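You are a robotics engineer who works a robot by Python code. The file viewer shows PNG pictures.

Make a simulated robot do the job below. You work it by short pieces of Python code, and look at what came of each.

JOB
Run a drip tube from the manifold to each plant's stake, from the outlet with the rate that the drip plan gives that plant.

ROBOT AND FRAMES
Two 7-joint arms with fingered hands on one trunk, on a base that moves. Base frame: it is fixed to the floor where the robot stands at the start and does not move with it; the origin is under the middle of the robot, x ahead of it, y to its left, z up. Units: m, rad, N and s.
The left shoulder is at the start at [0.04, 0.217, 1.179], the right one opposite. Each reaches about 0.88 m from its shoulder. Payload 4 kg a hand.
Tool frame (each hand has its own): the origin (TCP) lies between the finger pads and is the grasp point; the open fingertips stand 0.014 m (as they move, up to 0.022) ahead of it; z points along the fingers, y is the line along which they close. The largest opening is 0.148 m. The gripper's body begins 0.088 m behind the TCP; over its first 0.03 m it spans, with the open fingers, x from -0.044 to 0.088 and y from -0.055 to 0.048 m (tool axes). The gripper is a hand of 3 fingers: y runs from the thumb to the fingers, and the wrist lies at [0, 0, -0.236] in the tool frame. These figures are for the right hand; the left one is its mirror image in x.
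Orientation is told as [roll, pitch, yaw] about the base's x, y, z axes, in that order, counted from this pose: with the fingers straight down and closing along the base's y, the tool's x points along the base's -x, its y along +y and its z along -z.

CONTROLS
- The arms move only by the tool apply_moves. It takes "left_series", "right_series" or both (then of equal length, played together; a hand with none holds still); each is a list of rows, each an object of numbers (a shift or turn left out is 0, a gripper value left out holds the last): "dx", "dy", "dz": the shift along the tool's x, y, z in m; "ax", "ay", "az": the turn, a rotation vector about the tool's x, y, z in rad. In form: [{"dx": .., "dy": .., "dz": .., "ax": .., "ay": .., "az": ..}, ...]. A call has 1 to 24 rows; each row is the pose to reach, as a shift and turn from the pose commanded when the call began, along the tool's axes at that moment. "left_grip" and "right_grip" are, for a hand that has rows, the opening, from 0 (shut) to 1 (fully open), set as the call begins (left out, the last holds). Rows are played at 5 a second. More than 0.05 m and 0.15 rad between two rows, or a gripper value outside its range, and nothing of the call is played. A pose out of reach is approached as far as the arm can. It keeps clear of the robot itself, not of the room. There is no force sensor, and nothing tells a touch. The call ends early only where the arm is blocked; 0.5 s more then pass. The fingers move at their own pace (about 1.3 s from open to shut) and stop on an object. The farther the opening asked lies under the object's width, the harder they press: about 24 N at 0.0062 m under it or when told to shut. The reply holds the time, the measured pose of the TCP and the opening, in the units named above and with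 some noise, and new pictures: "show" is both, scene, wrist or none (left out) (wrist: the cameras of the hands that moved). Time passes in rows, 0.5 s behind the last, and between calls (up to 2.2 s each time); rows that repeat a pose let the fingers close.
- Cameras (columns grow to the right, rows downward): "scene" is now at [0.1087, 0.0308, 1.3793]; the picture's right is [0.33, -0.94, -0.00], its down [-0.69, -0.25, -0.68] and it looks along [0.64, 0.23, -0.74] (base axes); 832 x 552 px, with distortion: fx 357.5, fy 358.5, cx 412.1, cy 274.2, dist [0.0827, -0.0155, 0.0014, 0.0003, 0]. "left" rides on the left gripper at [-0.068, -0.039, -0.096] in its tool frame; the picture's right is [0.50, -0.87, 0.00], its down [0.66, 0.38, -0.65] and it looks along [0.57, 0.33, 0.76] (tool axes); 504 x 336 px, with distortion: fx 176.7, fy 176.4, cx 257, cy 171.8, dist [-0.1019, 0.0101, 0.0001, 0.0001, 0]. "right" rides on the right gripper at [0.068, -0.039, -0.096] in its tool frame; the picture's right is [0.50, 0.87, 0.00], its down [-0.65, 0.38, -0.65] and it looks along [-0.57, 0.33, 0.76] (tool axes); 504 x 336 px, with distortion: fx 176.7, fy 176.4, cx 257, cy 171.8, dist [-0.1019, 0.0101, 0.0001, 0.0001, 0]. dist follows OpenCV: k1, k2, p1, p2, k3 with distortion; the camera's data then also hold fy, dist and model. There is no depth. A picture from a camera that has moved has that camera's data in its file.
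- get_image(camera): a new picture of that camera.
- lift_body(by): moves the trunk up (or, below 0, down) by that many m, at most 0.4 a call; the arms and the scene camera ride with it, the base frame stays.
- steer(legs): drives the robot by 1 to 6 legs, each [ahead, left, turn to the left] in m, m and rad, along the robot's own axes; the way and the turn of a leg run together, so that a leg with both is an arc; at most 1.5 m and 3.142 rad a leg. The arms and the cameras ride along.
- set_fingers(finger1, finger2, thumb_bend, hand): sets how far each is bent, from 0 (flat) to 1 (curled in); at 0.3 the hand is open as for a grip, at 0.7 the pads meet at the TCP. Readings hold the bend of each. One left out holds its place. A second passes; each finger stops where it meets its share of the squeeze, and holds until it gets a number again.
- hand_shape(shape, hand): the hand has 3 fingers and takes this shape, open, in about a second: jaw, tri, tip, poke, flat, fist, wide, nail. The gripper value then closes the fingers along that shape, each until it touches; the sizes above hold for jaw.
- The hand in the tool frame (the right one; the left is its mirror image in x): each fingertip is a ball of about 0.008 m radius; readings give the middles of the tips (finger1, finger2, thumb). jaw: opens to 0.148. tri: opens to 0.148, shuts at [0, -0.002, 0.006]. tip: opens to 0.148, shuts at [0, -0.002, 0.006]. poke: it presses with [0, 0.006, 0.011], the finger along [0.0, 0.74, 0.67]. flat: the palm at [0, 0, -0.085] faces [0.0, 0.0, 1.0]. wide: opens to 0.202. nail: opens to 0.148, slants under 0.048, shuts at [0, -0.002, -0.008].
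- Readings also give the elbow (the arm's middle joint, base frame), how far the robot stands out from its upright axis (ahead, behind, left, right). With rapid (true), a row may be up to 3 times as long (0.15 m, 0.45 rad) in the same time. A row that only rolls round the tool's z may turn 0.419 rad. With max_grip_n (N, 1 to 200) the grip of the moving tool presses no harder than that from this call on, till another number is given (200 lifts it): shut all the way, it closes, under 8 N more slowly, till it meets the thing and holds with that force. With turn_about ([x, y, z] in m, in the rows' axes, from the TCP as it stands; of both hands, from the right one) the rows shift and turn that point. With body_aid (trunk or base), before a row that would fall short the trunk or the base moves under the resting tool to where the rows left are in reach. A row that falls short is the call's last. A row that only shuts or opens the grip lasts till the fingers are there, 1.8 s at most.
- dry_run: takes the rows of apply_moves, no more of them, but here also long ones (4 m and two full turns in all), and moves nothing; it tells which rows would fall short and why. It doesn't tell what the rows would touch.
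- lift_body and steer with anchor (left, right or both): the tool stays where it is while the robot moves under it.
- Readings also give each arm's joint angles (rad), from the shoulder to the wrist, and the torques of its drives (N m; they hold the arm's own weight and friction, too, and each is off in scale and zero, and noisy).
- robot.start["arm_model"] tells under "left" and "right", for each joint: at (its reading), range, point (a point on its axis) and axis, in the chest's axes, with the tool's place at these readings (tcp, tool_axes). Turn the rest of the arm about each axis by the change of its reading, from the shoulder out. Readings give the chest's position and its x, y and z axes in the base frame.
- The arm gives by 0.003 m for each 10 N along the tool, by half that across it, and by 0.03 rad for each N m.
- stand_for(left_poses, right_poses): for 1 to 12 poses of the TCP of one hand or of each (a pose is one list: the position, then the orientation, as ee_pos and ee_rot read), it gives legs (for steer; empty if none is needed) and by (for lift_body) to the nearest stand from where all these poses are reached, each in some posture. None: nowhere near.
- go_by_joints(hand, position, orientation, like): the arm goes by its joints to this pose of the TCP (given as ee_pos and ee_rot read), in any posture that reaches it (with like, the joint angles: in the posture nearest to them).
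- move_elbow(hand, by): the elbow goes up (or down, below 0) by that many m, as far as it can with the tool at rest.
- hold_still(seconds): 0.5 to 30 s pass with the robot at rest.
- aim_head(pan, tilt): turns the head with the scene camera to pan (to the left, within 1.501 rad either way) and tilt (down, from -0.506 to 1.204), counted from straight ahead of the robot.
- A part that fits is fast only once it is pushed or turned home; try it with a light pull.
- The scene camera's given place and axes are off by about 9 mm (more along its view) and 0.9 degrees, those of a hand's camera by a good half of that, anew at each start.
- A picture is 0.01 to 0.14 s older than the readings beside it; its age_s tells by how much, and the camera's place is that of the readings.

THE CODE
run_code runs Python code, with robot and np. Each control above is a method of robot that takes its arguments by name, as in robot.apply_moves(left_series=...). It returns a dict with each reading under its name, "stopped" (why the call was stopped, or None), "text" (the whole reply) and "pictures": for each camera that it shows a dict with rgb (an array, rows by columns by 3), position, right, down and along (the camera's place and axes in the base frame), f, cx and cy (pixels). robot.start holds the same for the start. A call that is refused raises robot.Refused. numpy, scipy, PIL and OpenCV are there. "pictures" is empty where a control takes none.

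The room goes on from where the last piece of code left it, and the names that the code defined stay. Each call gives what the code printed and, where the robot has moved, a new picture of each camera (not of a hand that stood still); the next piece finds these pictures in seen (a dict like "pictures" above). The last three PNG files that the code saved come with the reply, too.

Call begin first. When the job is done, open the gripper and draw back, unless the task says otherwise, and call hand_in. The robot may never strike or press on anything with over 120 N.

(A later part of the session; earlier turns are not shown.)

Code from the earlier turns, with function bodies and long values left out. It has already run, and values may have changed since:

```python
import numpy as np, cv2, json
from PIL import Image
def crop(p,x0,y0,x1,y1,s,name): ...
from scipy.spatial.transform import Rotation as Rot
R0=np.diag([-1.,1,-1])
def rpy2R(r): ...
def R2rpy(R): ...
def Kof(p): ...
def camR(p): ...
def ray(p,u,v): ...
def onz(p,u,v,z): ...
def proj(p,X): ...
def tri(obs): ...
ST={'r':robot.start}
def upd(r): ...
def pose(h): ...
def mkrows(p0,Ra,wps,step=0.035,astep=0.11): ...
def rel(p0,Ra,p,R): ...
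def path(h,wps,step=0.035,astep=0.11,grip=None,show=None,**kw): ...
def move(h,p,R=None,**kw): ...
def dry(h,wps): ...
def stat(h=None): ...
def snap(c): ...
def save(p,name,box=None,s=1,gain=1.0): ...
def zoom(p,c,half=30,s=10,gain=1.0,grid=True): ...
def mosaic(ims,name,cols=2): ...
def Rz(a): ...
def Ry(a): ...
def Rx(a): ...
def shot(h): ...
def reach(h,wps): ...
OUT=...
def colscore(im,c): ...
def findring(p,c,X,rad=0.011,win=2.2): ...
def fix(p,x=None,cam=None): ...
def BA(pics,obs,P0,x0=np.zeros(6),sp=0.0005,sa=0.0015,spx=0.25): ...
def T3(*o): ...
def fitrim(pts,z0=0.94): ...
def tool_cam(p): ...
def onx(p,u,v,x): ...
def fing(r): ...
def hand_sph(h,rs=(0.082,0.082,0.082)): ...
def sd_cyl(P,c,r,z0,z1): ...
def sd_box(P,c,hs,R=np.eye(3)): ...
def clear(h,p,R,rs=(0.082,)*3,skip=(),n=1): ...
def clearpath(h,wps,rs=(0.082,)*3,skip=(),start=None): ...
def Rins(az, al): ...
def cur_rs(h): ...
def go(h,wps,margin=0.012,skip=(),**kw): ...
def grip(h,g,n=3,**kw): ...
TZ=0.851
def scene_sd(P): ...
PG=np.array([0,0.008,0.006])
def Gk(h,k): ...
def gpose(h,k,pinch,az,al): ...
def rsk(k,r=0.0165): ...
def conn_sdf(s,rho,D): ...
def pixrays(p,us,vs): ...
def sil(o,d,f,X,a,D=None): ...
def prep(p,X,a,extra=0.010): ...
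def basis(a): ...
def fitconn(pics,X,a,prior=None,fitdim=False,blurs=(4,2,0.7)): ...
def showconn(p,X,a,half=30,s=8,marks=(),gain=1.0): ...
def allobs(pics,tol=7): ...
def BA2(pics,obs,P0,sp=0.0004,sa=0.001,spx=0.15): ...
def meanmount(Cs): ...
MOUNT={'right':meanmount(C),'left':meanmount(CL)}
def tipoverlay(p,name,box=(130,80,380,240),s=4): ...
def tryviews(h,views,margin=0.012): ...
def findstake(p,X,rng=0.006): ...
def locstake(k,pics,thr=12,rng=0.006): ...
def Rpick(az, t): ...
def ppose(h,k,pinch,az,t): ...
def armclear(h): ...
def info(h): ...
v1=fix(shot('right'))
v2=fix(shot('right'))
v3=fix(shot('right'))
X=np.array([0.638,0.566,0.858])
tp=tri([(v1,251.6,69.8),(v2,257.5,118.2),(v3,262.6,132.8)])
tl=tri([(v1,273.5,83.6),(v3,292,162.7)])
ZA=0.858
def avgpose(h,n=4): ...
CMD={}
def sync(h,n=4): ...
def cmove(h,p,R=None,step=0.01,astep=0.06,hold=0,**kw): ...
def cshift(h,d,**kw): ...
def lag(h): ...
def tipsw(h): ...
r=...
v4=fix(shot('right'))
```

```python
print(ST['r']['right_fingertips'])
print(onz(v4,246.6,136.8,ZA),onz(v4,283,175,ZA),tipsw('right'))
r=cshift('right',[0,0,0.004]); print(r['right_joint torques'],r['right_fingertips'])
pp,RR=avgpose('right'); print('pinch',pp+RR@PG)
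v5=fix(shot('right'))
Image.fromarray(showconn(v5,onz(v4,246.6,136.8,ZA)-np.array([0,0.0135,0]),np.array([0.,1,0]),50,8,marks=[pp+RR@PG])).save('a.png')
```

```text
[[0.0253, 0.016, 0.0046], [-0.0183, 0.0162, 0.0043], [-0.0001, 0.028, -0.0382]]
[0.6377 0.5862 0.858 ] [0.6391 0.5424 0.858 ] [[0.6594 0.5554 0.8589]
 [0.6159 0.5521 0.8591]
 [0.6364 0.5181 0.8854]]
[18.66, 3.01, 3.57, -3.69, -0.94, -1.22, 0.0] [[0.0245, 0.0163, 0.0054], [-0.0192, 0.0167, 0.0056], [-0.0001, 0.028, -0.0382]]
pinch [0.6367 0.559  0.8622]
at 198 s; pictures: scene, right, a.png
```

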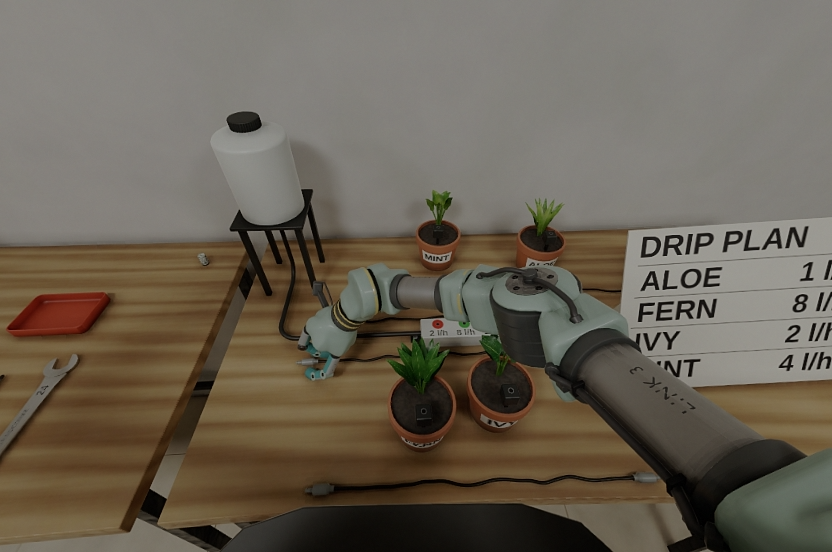

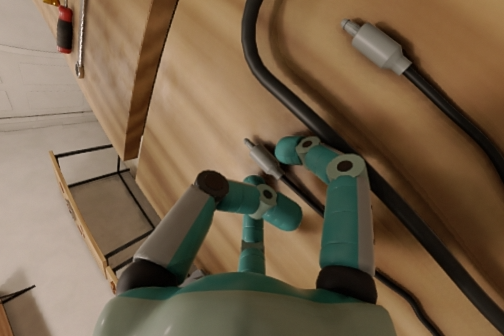

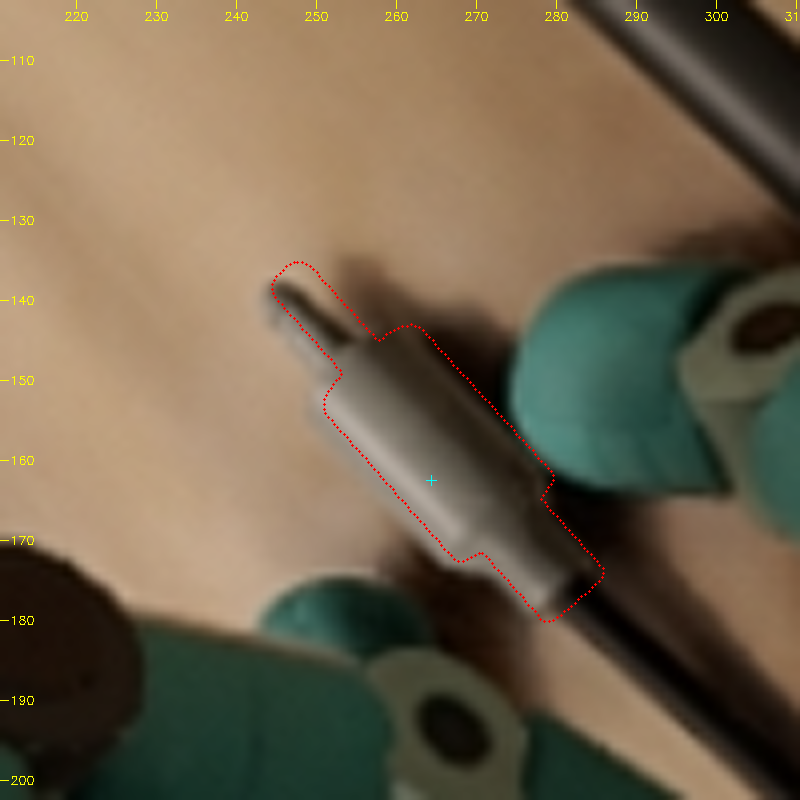

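```python
AM=robot.start['arm_model']
def fk(h,q):
    m=AM[h]; R=np.eye(3); t=np.zeros(3); pts=[];axs=[]
    for i in range(7):
        p=R@np.array(m['point'][i])+t; a=R@np.array(m['axis'][i]); a/=np.linalg.norm(a); pts.append(p);axs.append(a)
        Q=Rot.from_rotvec(a*(q[i]-m['at'][i])).as_matrix(); R=Q@R; t=Q@(t-p)+p
    return np.array(pts),np.array(axs),R@np.array(m['tcp'])+t,R@np.array(m['tool_axes']).T
def jac(h,r=None):
    r=r or ST['r']; P,A_,t,R=fk(h,r[h+'_joint angles']); Cx=np.array(r['chest axes']).T
    return np.cross(A_,t-P)@Cx.T, Cx@t+r['chest position']
def force(h,tau0,tau=None):
    J,_=jac(h); tau=np.array(ST['r'][h+'_joint torques']) if tau is None else np.array(tau)
    w=1/np.array([1,0.6,0.5,0.4,0.12,0.12,0.1])
    F,res,_,_=np.linalg.lstsq(J*w[:,None],-(tau-tau0)*w,rcond=None); return np.round(F,1)
tau0=np.array([17.6,-2.55,5.6,-1.0,0.3,-0.27,0.03])
print(jac('right')[1],pose('right')[0])
print(force('right',tau0),force('right',tau0,[15.51, 0.58, 2.7, -2.69, -0.79, -0.54, -0.02]))
for i in range(4):
    r=cshift('right',[0,0,0.002]); print(force('right',tau0),r['right_joint torques'],r['right_fingertips'][:2],r['right_bend'],lag('right')[0],tipsw('right')[:2,2])
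```

```text
[0.6327 0.5617 0.8755] [0.6366 0.5621 0.8739]
[-2.1  2.1  2.5] [-4.1 -0.1  9.4]
[-0.4  0.7 -0.4] [18.35, -1.53, 5.34, -0.71, 0.21, -0.38, 0.1] [[0.0242, 0.0052, 0.0068], [-0.0229, 0.0139, 0.0055]] [0.61, 0.6, 1.0] [ 0.9821 -0.3038 -1.2534] [0.8649 0.8605]
[-0.9  0.4 -1.2] [18.31, -2.21, 6.21, -1.51, 0.23, -0.44, 0.02] [[0.0239, 0.0129, 0.0055], [-0.0229, 0.0139, 0.0055]] [0.6, 0.6, 0.99] [-0.0179 -1.4038 -0.9534] [0.8635 0.8628]
[ 0.5  0.9 -1.3] [17.88, -2.54, 5.9, -1.11, 0.37, -0.17, 0.06] [[0.0236, 0.0133, 0.0061], [-0.0229, 0.0139, 0.0055]] [0.6, 0.6, 0.99] [ 2.1821 -1.4038  0.0466] [0.8658 0.8658]
[ 0.2  1.3 -1. ] [18.06, -1.77, 5.34, -1.03, 0.34, -0.23, 0.05] [[0.0236, 0.0133, 0.0061], [-0.0229, 0.0139, 0.0055]] [0.6, 0.6, 0.99] [ 0.5821 -1.2038 -1.1534] [0.8666 0.8666]
at 201 s; pictures: scene, right
```

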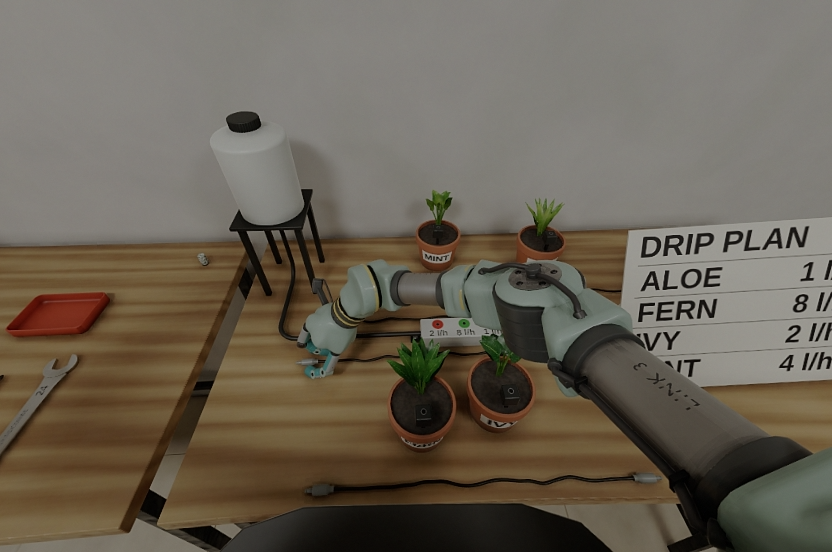

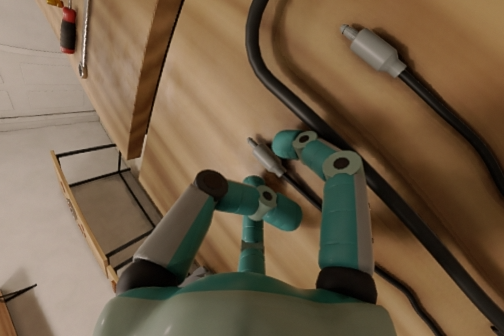

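```python
r=upd(robot.set_fingers(finger1=0.62,finger2=0.62,hand='right')); print(r['right_fingertips'],tipsw('right')[:2])
r=cshift('right',[0,0,-0.007]); print(force('right',tau0),r['right_fingertips'][:2],tipsw('right')[:2])
r=upd(robot.set_fingers(finger1=0.70,finger2=0.70,hand='right')); print(force('right',tau0),r['right_fingertips'],r['right_bend'],tipsw('right')[:2])
r=upd(robot.hold_still(seconds=1)); print(force('right',tau0),r['right_fingertips'],r['right_bend'],tipsw('right')[:2])
v6=fix(shot('right'))
Image.fromarray(zoom(v6,(255,155),50,8)[0]).save('a.png')
```

```text
[[0.0204, 0.0113, 0.006], [-0.0203, 0.012, 0.0042], [-0.0002, 0.0279, -0.0374]] [[0.6578 0.5574 0.8679]
 [0.6173 0.5531 0.8688]]
[-0.3  0.9 -0.2] [[0.0204, 0.0113, 0.006], [-0.0203, 0.012, 0.0042]] [[0.6571 0.5576 0.8612]
 [0.6166 0.5533 0.862 ]]
[ 0.4  0.7 -0.6] [[0.0105, 0.0036, 0.0077], [-0.0099, 0.0051, 0.0075], [0.0009, 0.028, -0.0392]] [0.68, 0.67, 1.0] [[0.6469 0.5637 0.8645]
 [0.6266 0.5612 0.8637]]
[-0.2  1.3  1.3] [[0.01, 0.0044, 0.0081], [-0.0101, 0.0054, 0.0074], [0.0009, 0.028, -0.0392]] [0.68, 0.68, 1.0] [[0.6462 0.5635 0.8641]
 [0.6262 0.5609 0.864 ]]
at 206 s; pictures: scene, right, a.png
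```

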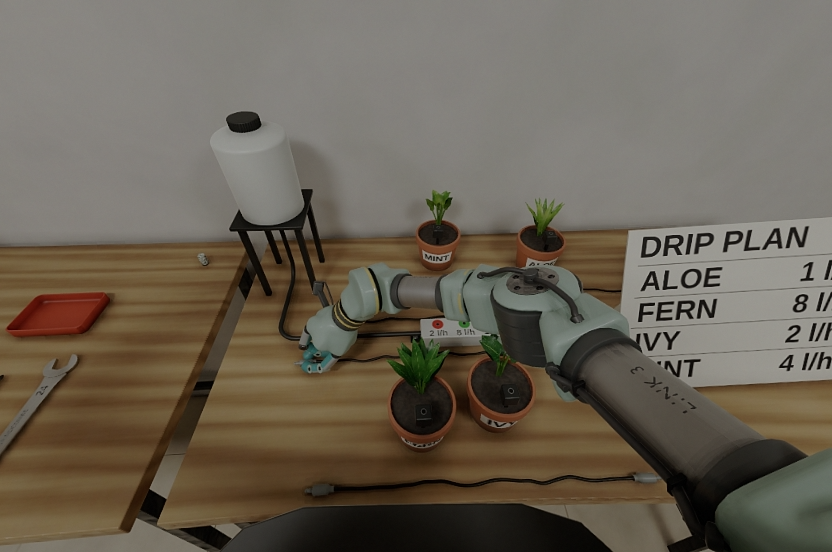

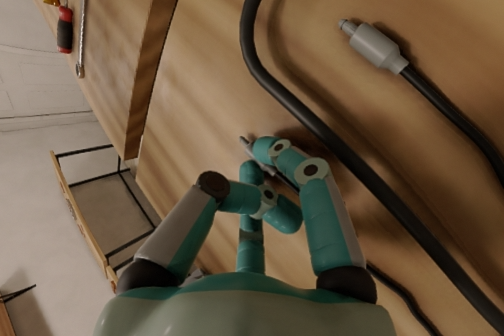

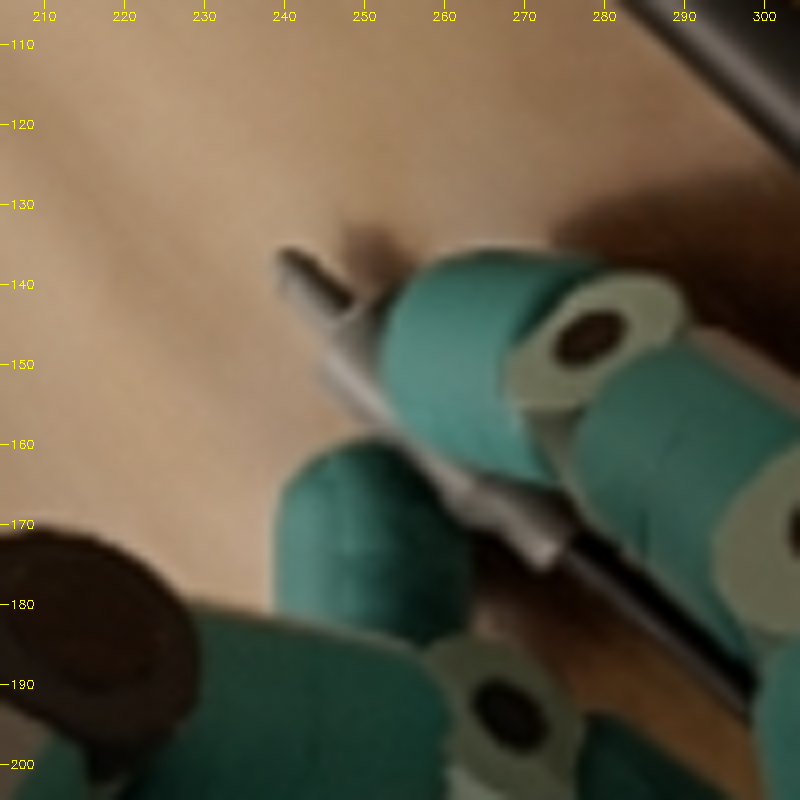

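```python
r=cshift('right',[0,0,0.03],step=0.006); print(force('right',tau0),r['right_fingertips'],r['right_bend'])
v7=fix(shot('right'))
sc=snap('scene')
mosaic([zoom(v6,(255,155),40,7)[0],zoom(v7,(255,155),40,7)[0],zoom(sc,(320,345),40,7,1.4)[0]],'a.png',3)
```

```text
[ 0.4  2.6 -2.7] [[0.0098, 0.0049, 0.0083], [-0.0101, 0.0054, 0.0074], [0.0009, 0.028, -0.0392]] [0.67, 0.67, 1.0]
at 208 s; pictures: scene, right, a.png
```

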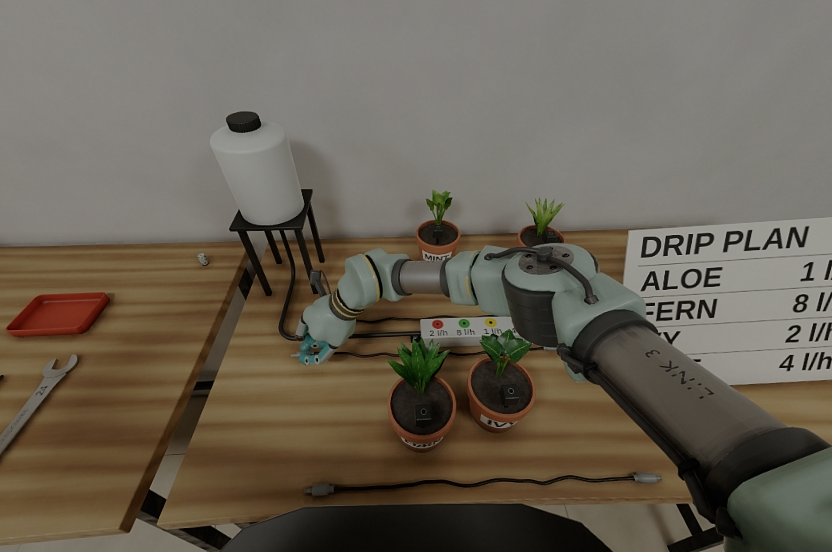

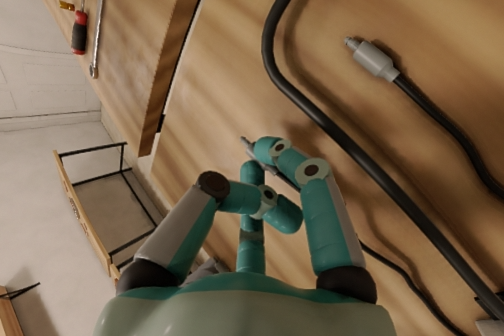

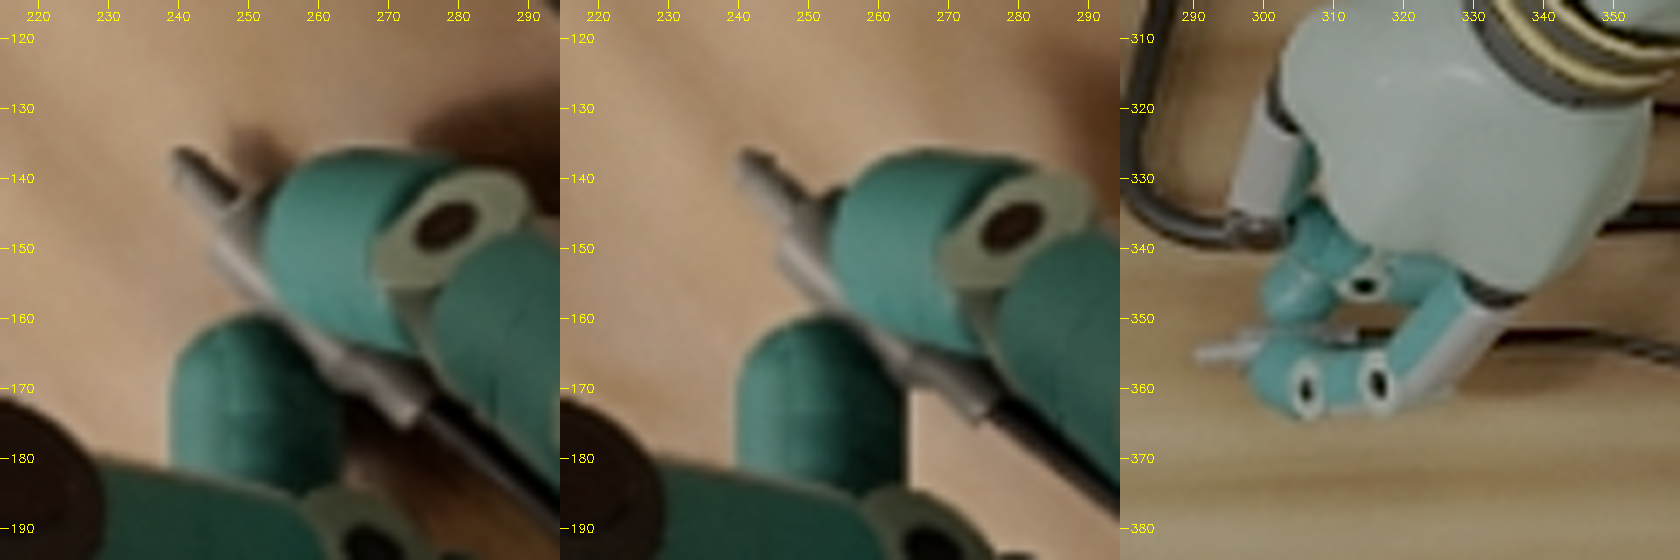

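```python
def inhand1(h,k,tipuv,tailuv,x=0.0):
    m=MOUNT[h]; Gm=Gk(h,k); out=[]
    for uv in (tipuv,tailuv):
        o,d=ray(m,*uv); o=Gm@o; d=Gm@d; out.append(o+d*(x-o[0])/d[0])
    a=out[0]-out[1]; L=np.linalg.norm(a); a/=L
    print('tip',out[0],'tail',out[1],'len',round(L,4),'alpha',round(np.degrees(np.arctan2(-a[1],a[2])),1))
    return out[0],a
inhand1('right','th',(240.7,136.6),(276,172.7))
go('right',[ppose('right','th',[0.64,0.52,1.0],94,25),ppose('right','th',[0.63,0.46,1.09],94,10)]); info('right')
v8=fix(shot('right'))
go('right',[gpose('right','th',[0.62,0.44,1.09],-30,30),gpose('right','th',[0.62,0.43,1.08],0,53)]); info('right')
v9=fix(shot('right'))
mosaic([zoom(v7,(255,155),40,7)[0],zoom(v8,(255,155),40,7)[0],zoom(v9,(255,155),40,7)[0]],'a.png',3)
```

```text
tip [ 0.     -0.0121  0.0293] tail [0.     0.0218 0.0016] len 0.0438 alpha 50.7
right [0.6289, 0.4671, 1.0976] q [1.92, -0.068, -2.056, 1.311, -1.328, 1.232, -0.817] elbow [0.5042, 0.1859, 1.4165] arm (0.177, 'tank') hand (0.104, 'plant_fern', 'f24')
right [0.6109, 0.4295, 1.0758] q [2.039, -0.305, -2.295, 2.025, -2.704, 1.555, -1.005] elbow [0.4733, 0.2639, 1.4434] arm (0.1497, 'plant_fern') hand (0.0209, 'column', 'body-0.24')
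at 215 s; pictures: scene, right, a.png
```

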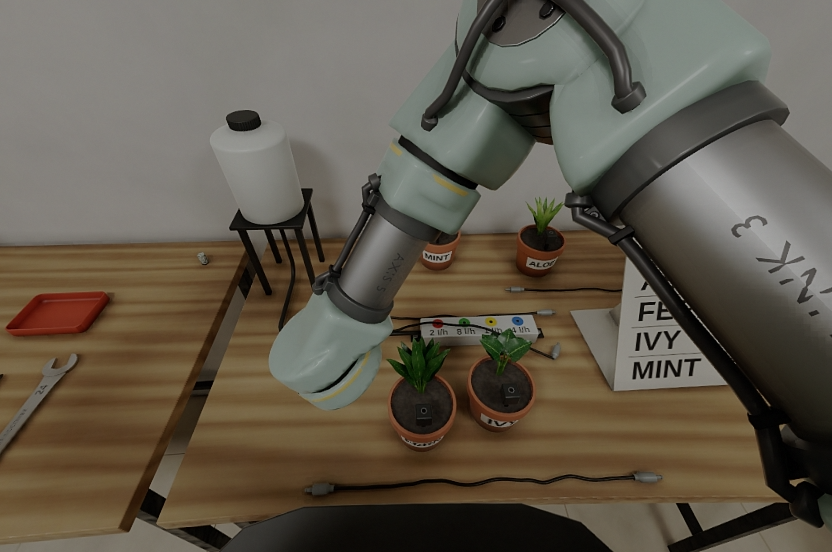

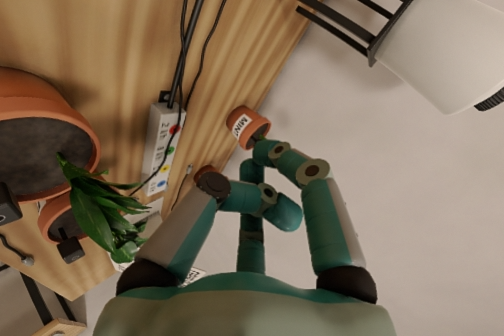

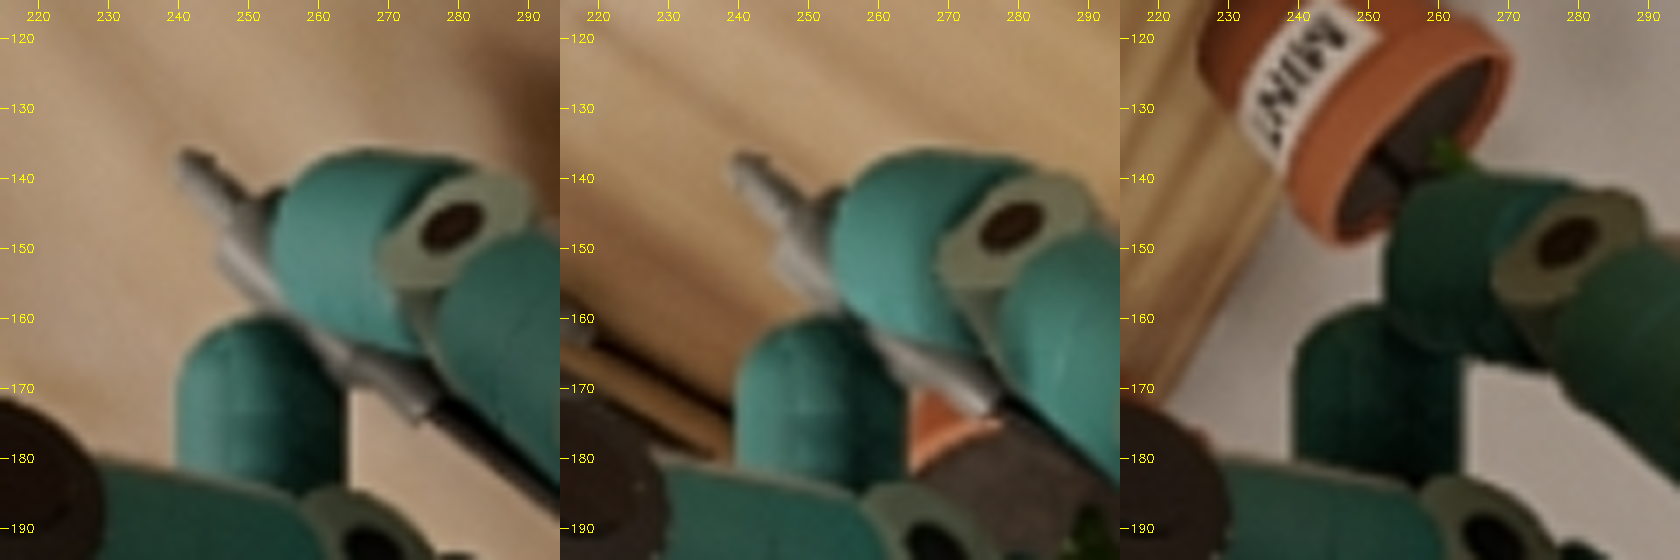

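```python
print(ST['r']['right_fingertips'],ST['r']['right_bend'])
go('right',[([0.62,0.36,1.16],Rins(-45,15))]); info('right')
w1=fix(shot('right'))
go('right',[([0.50,0.0,1.2],Rz(180)@R0)]); info('right')
sc=snap('scene'); save(sc,'a.png',(230,230,680,520),3,1.4); save(w1,'b.png',None,2)
```

```text
[[0.0081, 0.0036, 0.0062], [-0.0069, 0.0046, 0.0062], [0.0001, 0.0288, -0.0397]] [0.69, 0.7, 1.0]
right [0.6211, 0.3606, 1.1616] q [2.058, 0.045, -1.963, 1.583, -1.785, 1.663, -1.452] elbow [0.4904, 0.1468, 1.4671] arm (0.2407, 'tank') hand (0.1144, 'plant_fern', 'f29')
right [0.4985, -0.0003, 1.1986] q [2.396, 1.159, -2.154, 2.086, -1.838, 1.927, -1.354] elbow [0.2862, -0.1913, 1.4207] arm (0.3253, 'board') hand (0.1907, 'column', 'th3')
at 221 s; pictures: scene, right, a.png, b.png
```

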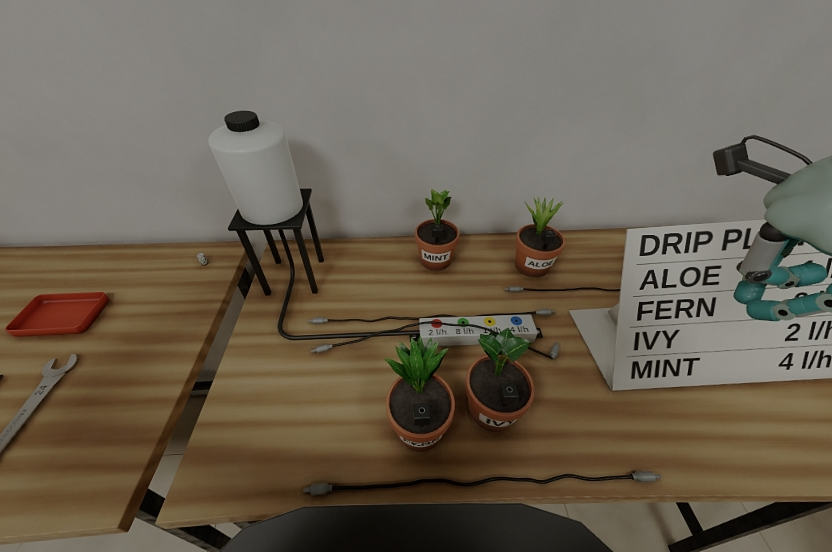

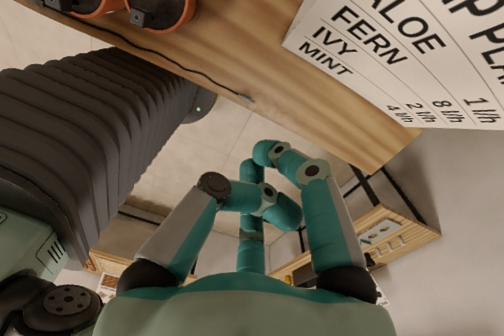

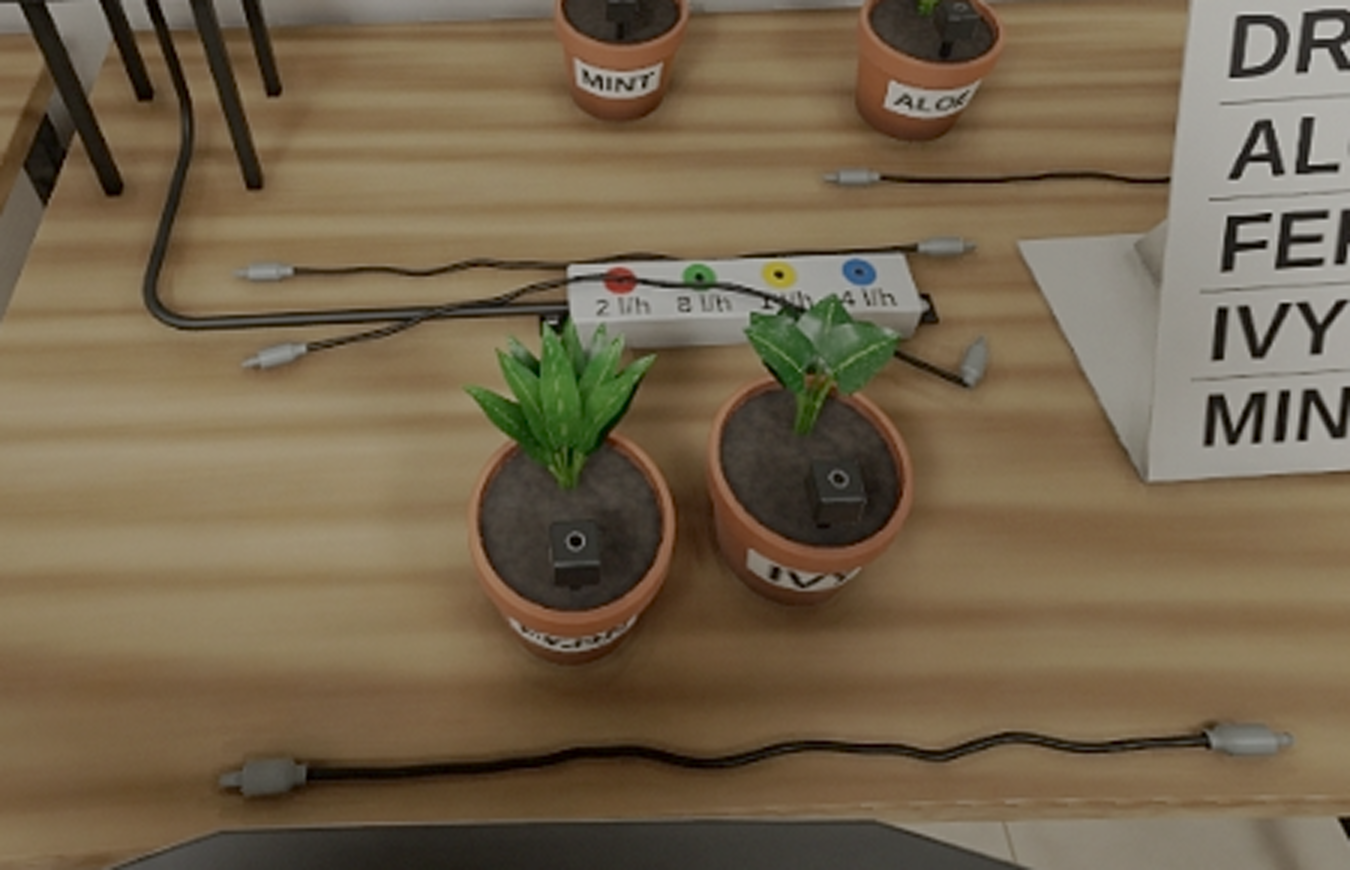

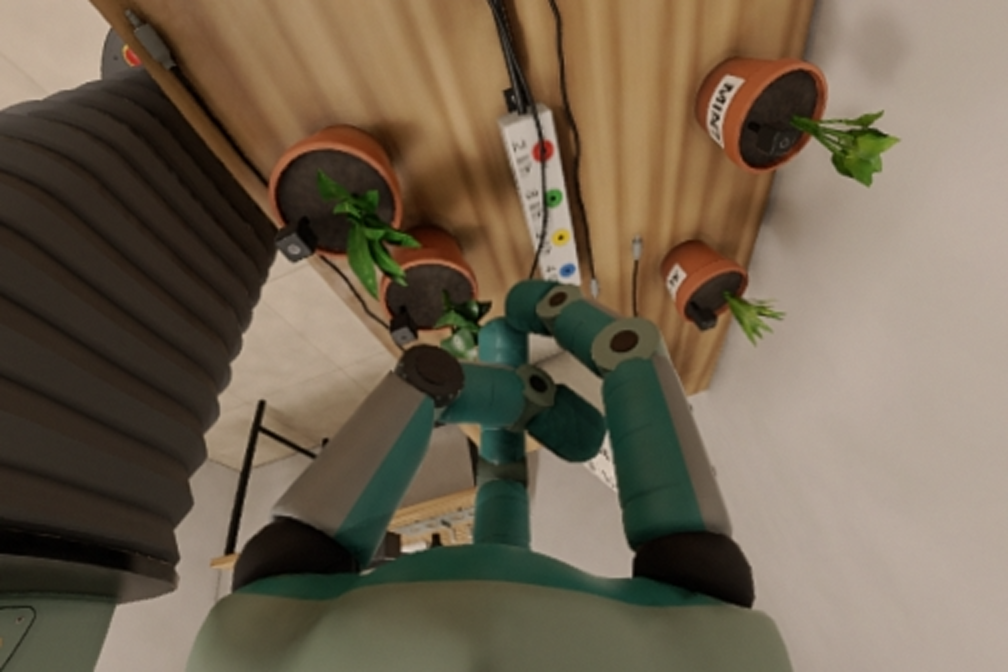

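```python
sc['cam']='scene'
print(onz(sc,555,351,ZA),onz(sc,321,349,ZA))
upd(robot.hand_shape(shape='jaw',hand='right')); grip('right',0.5)
V2=tryviews('right',[[([0.55,0.08,1.13],Rz(180)@R0),([0.62,0.07,0.96],Rz(180)@R0)],[([0.62,0.075,0.92],Rz(140)@R0)]])
info('right')
mosaic([zoom(v,proj(v,[0.635,0.07,ZA]),50,6,1.3)[0] for v in V2],'a.png',2)
```

```text
[0.6429 0.0552 0.858 ] [0.6465 0.5415 0.858 ]
ok [1.663, 0.787, -2.094, 1.696, -1.93, 1.304, -1.04]
ok [1.527, 0.775, -2.007, 1.658, -2.019, 1.302, -0.326]
right [0.6193, 0.0753, 0.921] q [1.527, 0.775, -2.007, 1.658, -2.019, 1.302, -0.326] elbow [0.4392, -0.103, 1.2823] arm (0.0747, 'board') hand (0.014, 'board', 'f13')
at 230 s; pictures: scene, right, a.png
```

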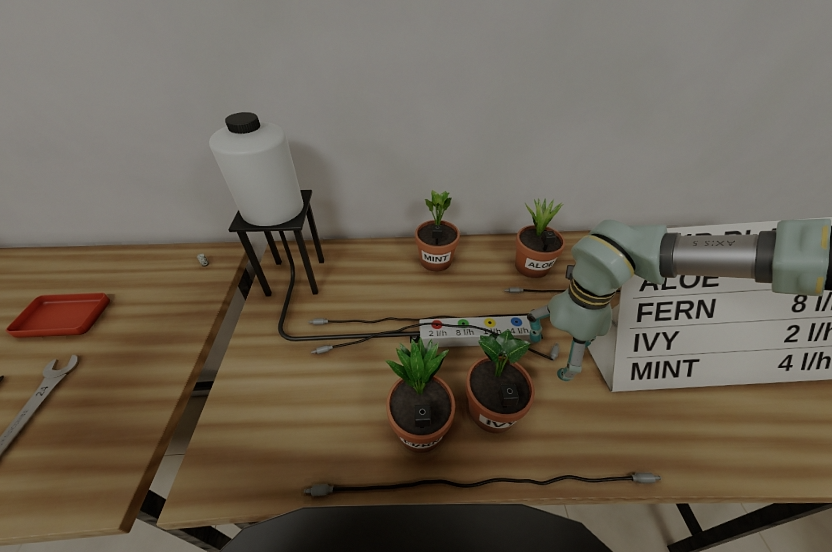

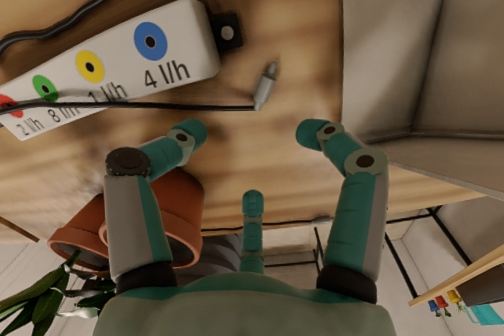

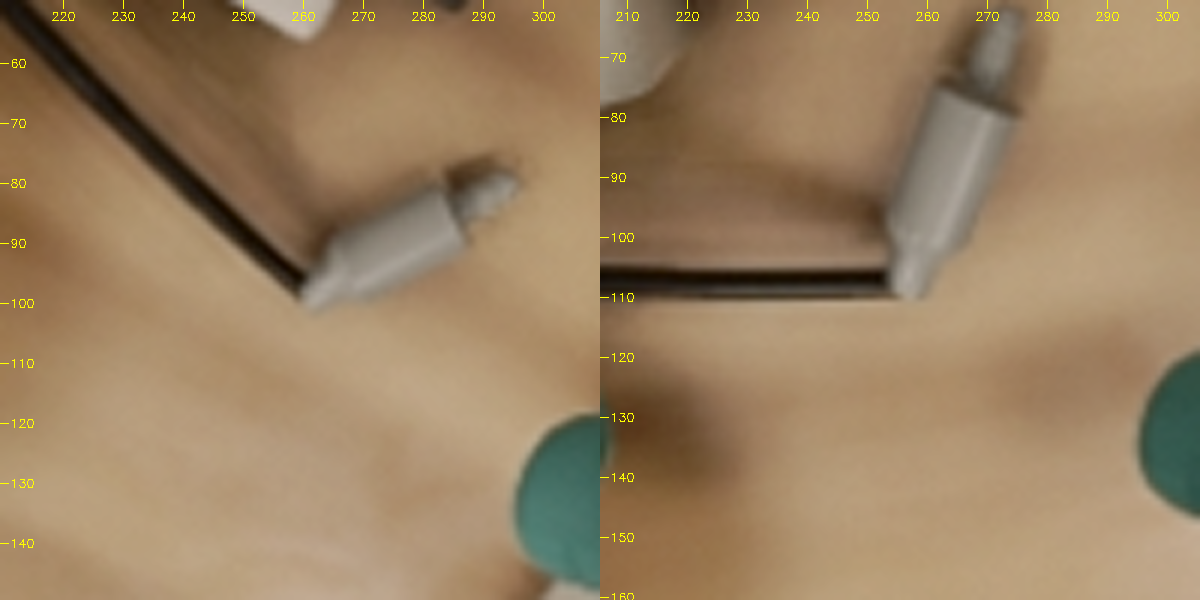

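```python
tp=tri([(V2[0],296,79),(V2[1],273,61.5)]); hg=tri([(V2[0],261,99),(V2[1],256.5,108)]); print(tp,hg)
tipP=(onz(V2[0],296,79,ZA)+onz(V2[1],273,61.5,ZA))/2; hgP=(onz(V2[0],261,99,ZA)+onz(V2[1],256.5,108,ZA))/2
a=(tipP-hgP); print(tipP,hgP,np.linalg.norm(a),np.degrees(np.arctan2(a[1],a[0]))); a/=np.linalg.norm(a)
mosaic([showconn(v,tipP-a*0.0135,a,35,8) for v in V2],'a.png',2)
az=np.degrees(np.arctan2(a[1],a[0])); ctr=tipP-a*0.0245
R=Rz(180+az)@R0
print(ctr,clear('right',[ctr[0],ctr[1],TZ+0.0155],R,(0.03,)*3,n=4))
```

```text
(array([0.6755, 0.0488, 0.8605]), [array([ 0.1, -0.3]), array([0.2, 0.4])]) (array([0.6365, 0.0692, 0.8561]), [array([ 0.1, -0.4]), array([0.2, 0.4])])
[0.6752 0.0484 0.858 ] [0.6371 0.0694 0.858 ] 0.043468961582856944 -28.84977649491174
[0.6537 0.0602 0.858 ] [(-0.0038, 'manifold', 'th5'), (0.0015, 'table', 'f19'), (0.0239, 'board', 'body-0.24'), (0.0861, 'plant_ivy', 'body-0.24')]
at 230 s; pictures: a.png
```

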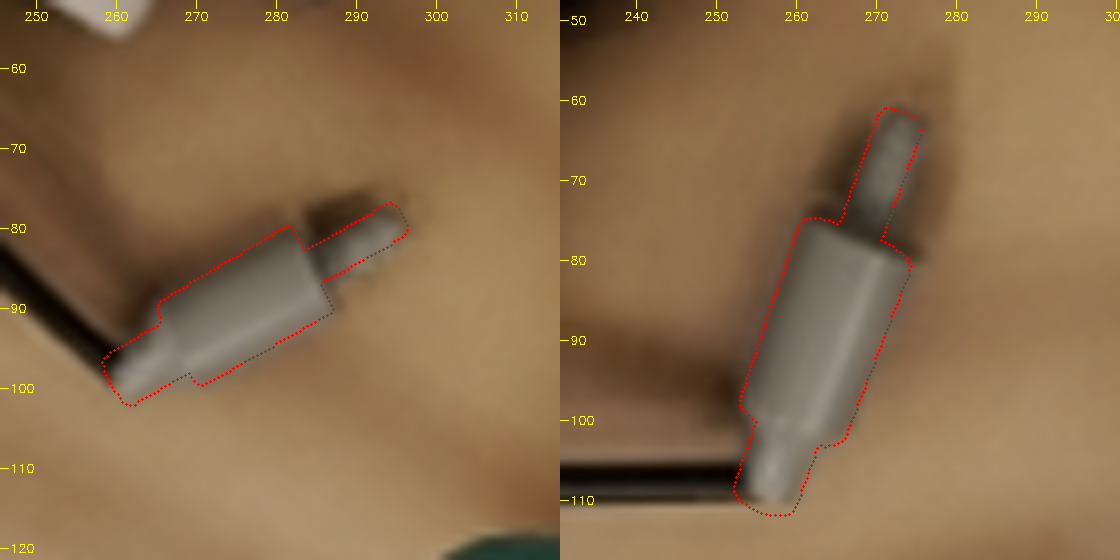

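```python
def gval(r): return float(np.interp(r,[0.005,0.015,0.0265,0.0445,0.082],[0,0.1,0.25,0.5,1.0]))
R=Rz(180+az+8)@R0
pos=ctr+R[:,1]*0.009-a*0.002; pos[2]=TZ+0.0158
print(pos,clear('right',pos,R,(0.031,)*3,n=4))
grip('right',gval(0.031))
go('right',[(pos+[0,0,0.05],R)],margin=0.005); info('right')
sync('right',3)
cmove('right',pos+[0,0,0.008],R); tau0=np.array(upd(robot.hold_still(seconds=0.5))['right_joint torques'])
for i in range(5):
    r=cshift('right',[0,0,-0.002]); F=force('right',tau0); print(tipsw('right')[:,2],F)
    if F[2]>2.5: break
v=fix(shot('right'))
Image.fromarray(zoom(v,(255,150),60,6)[0]).save('a.png')
```

```text
[0.6488 0.0528 0.8668] [(0.0018, 'table', 'f19'), (0.0047, 'manifold', 'th5'), (0.0208, 'board', 'body-0.24'), (0.0904, 'plant_ivy', 'body-0.24')]
right [0.6495, 0.0541, 0.9153] q [1.529, 0.744, -2.032, 1.491, -1.918, 1.272, -0.803] elbow [0.4439, -0.0933, 1.2858] arm (0.0376, 'board') hand (0.0166, 'board', 'palm')
[0.8677 0.8676 0.8676] [ 0.4  0.3 -0.2]
[0.8666 0.8665 0.8665] [-0.   0.4  0. ]
[0.8634 0.8633 0.8633] [-0.1  0.3 -0.1]
[0.8619 0.8618 0.8618] [ 0.3  0.4 -0.3]
[0.8598 0.8596 0.8596] [-0.1 -0.   1.3]
at 240 s; pictures: scene, right, a.png
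```

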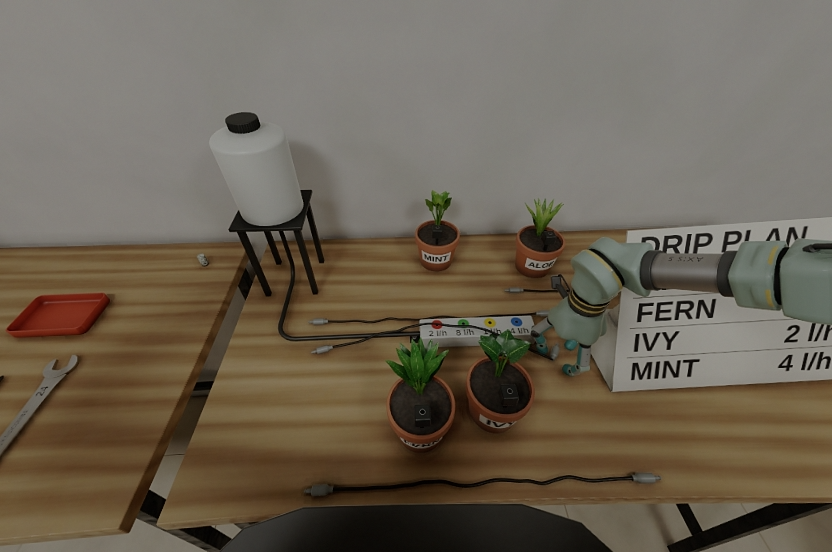

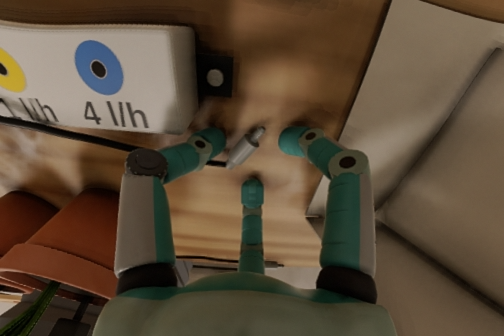

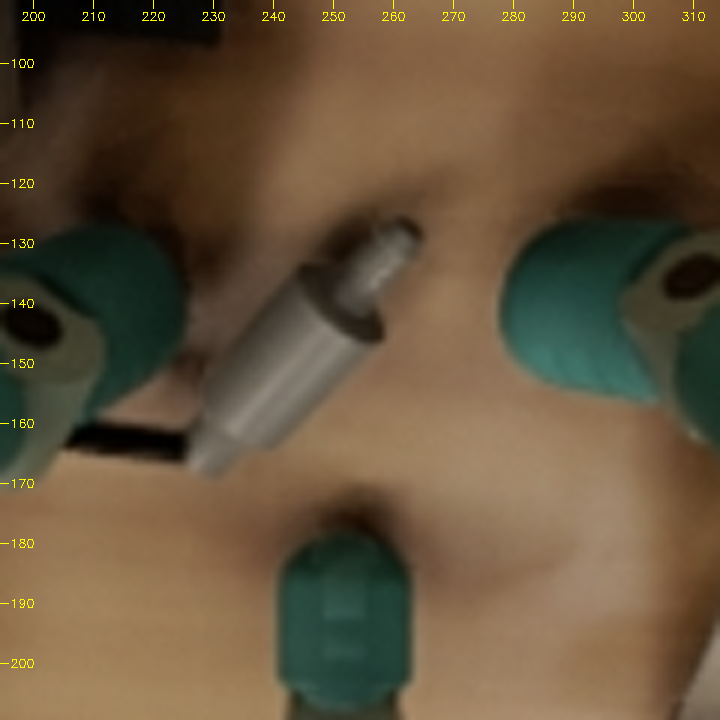

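```python
r=grip('right',0.0,5); print(r['right_gripper_width'],r['right_fingertips'],force('right',tau0))
va=fix(shot('right'))
r=cshift('right',[0,0,0.04],step=0.008); print(r['right_gripper_width'],r['right_fingertips'],force('right',tau0))
vb=fix(shot('right'))
mosaic([zoom(v,(255,150),45,6)[0] for v in (va,vb)],'a.png'); info('right')
```

```text
0.0154 [[0.0079, 0.008, 0.0035], [-0.0043, 0.0075, 0.0013], [0.0, -0.0165, 0.0054]] [ 0.3  0.6 -0.7]
0.0161 [[0.0088, 0.0074, 0.0029], [-0.003, 0.0073, 0.0012], [-0.0001, -0.0153, 0.005]] [ 0.6  0.6 -1.7]
right [0.6491, 0.0518, 0.9061] q [1.504, 0.742, -2.025, 1.477, -1.927, 1.258, -0.803] elbow [0.4485, -0.0925, 1.2773] arm (0.0336, 'board') hand (0.0147, 'board', 'palm')
at 245 s; pictures: scene, right, a.png
```

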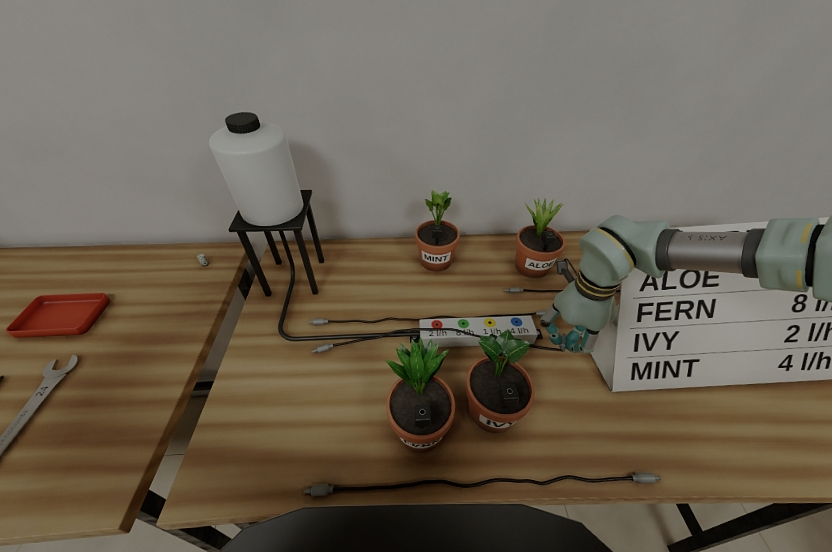

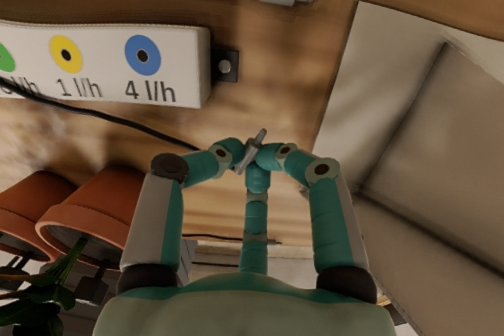

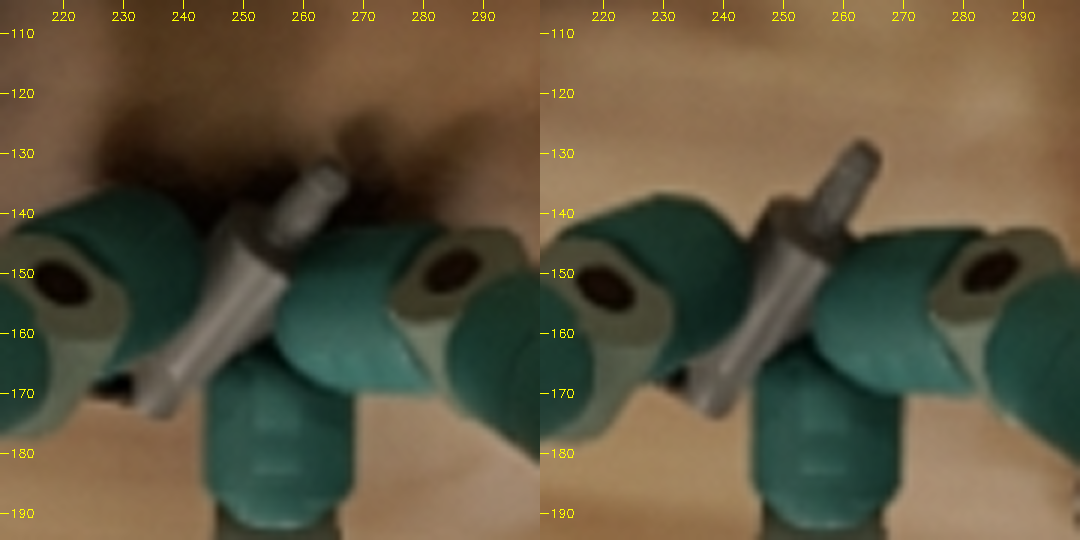

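```python
Rr=pose('right')[1]
go('right',[([0.66,0.07,0.98],Rr),([0.70,0.12,1.06],Rr),([0.71,0.15,1.12],Rr)],step=0.02); info('right')
print(ST['r']['right_gripper_width'])
vr=fix(shot('right'))
sc=snap('scene'); sc['cam']='scene'
save(sc,'a.png',(280,120,640,420),3,1.4)
```

```text
right [0.7093, 0.1491, 1.119] q [1.871, 0.501, -1.981, 1.326, -1.751, 1.663, -0.96] elbow [0.4807, -0.0186, 1.3983] arm (0.2233, 'board') hand (0.1175, 'plant_ivy', 'f29')
0.016
at 250 s; pictures: scene, right, a.png
```

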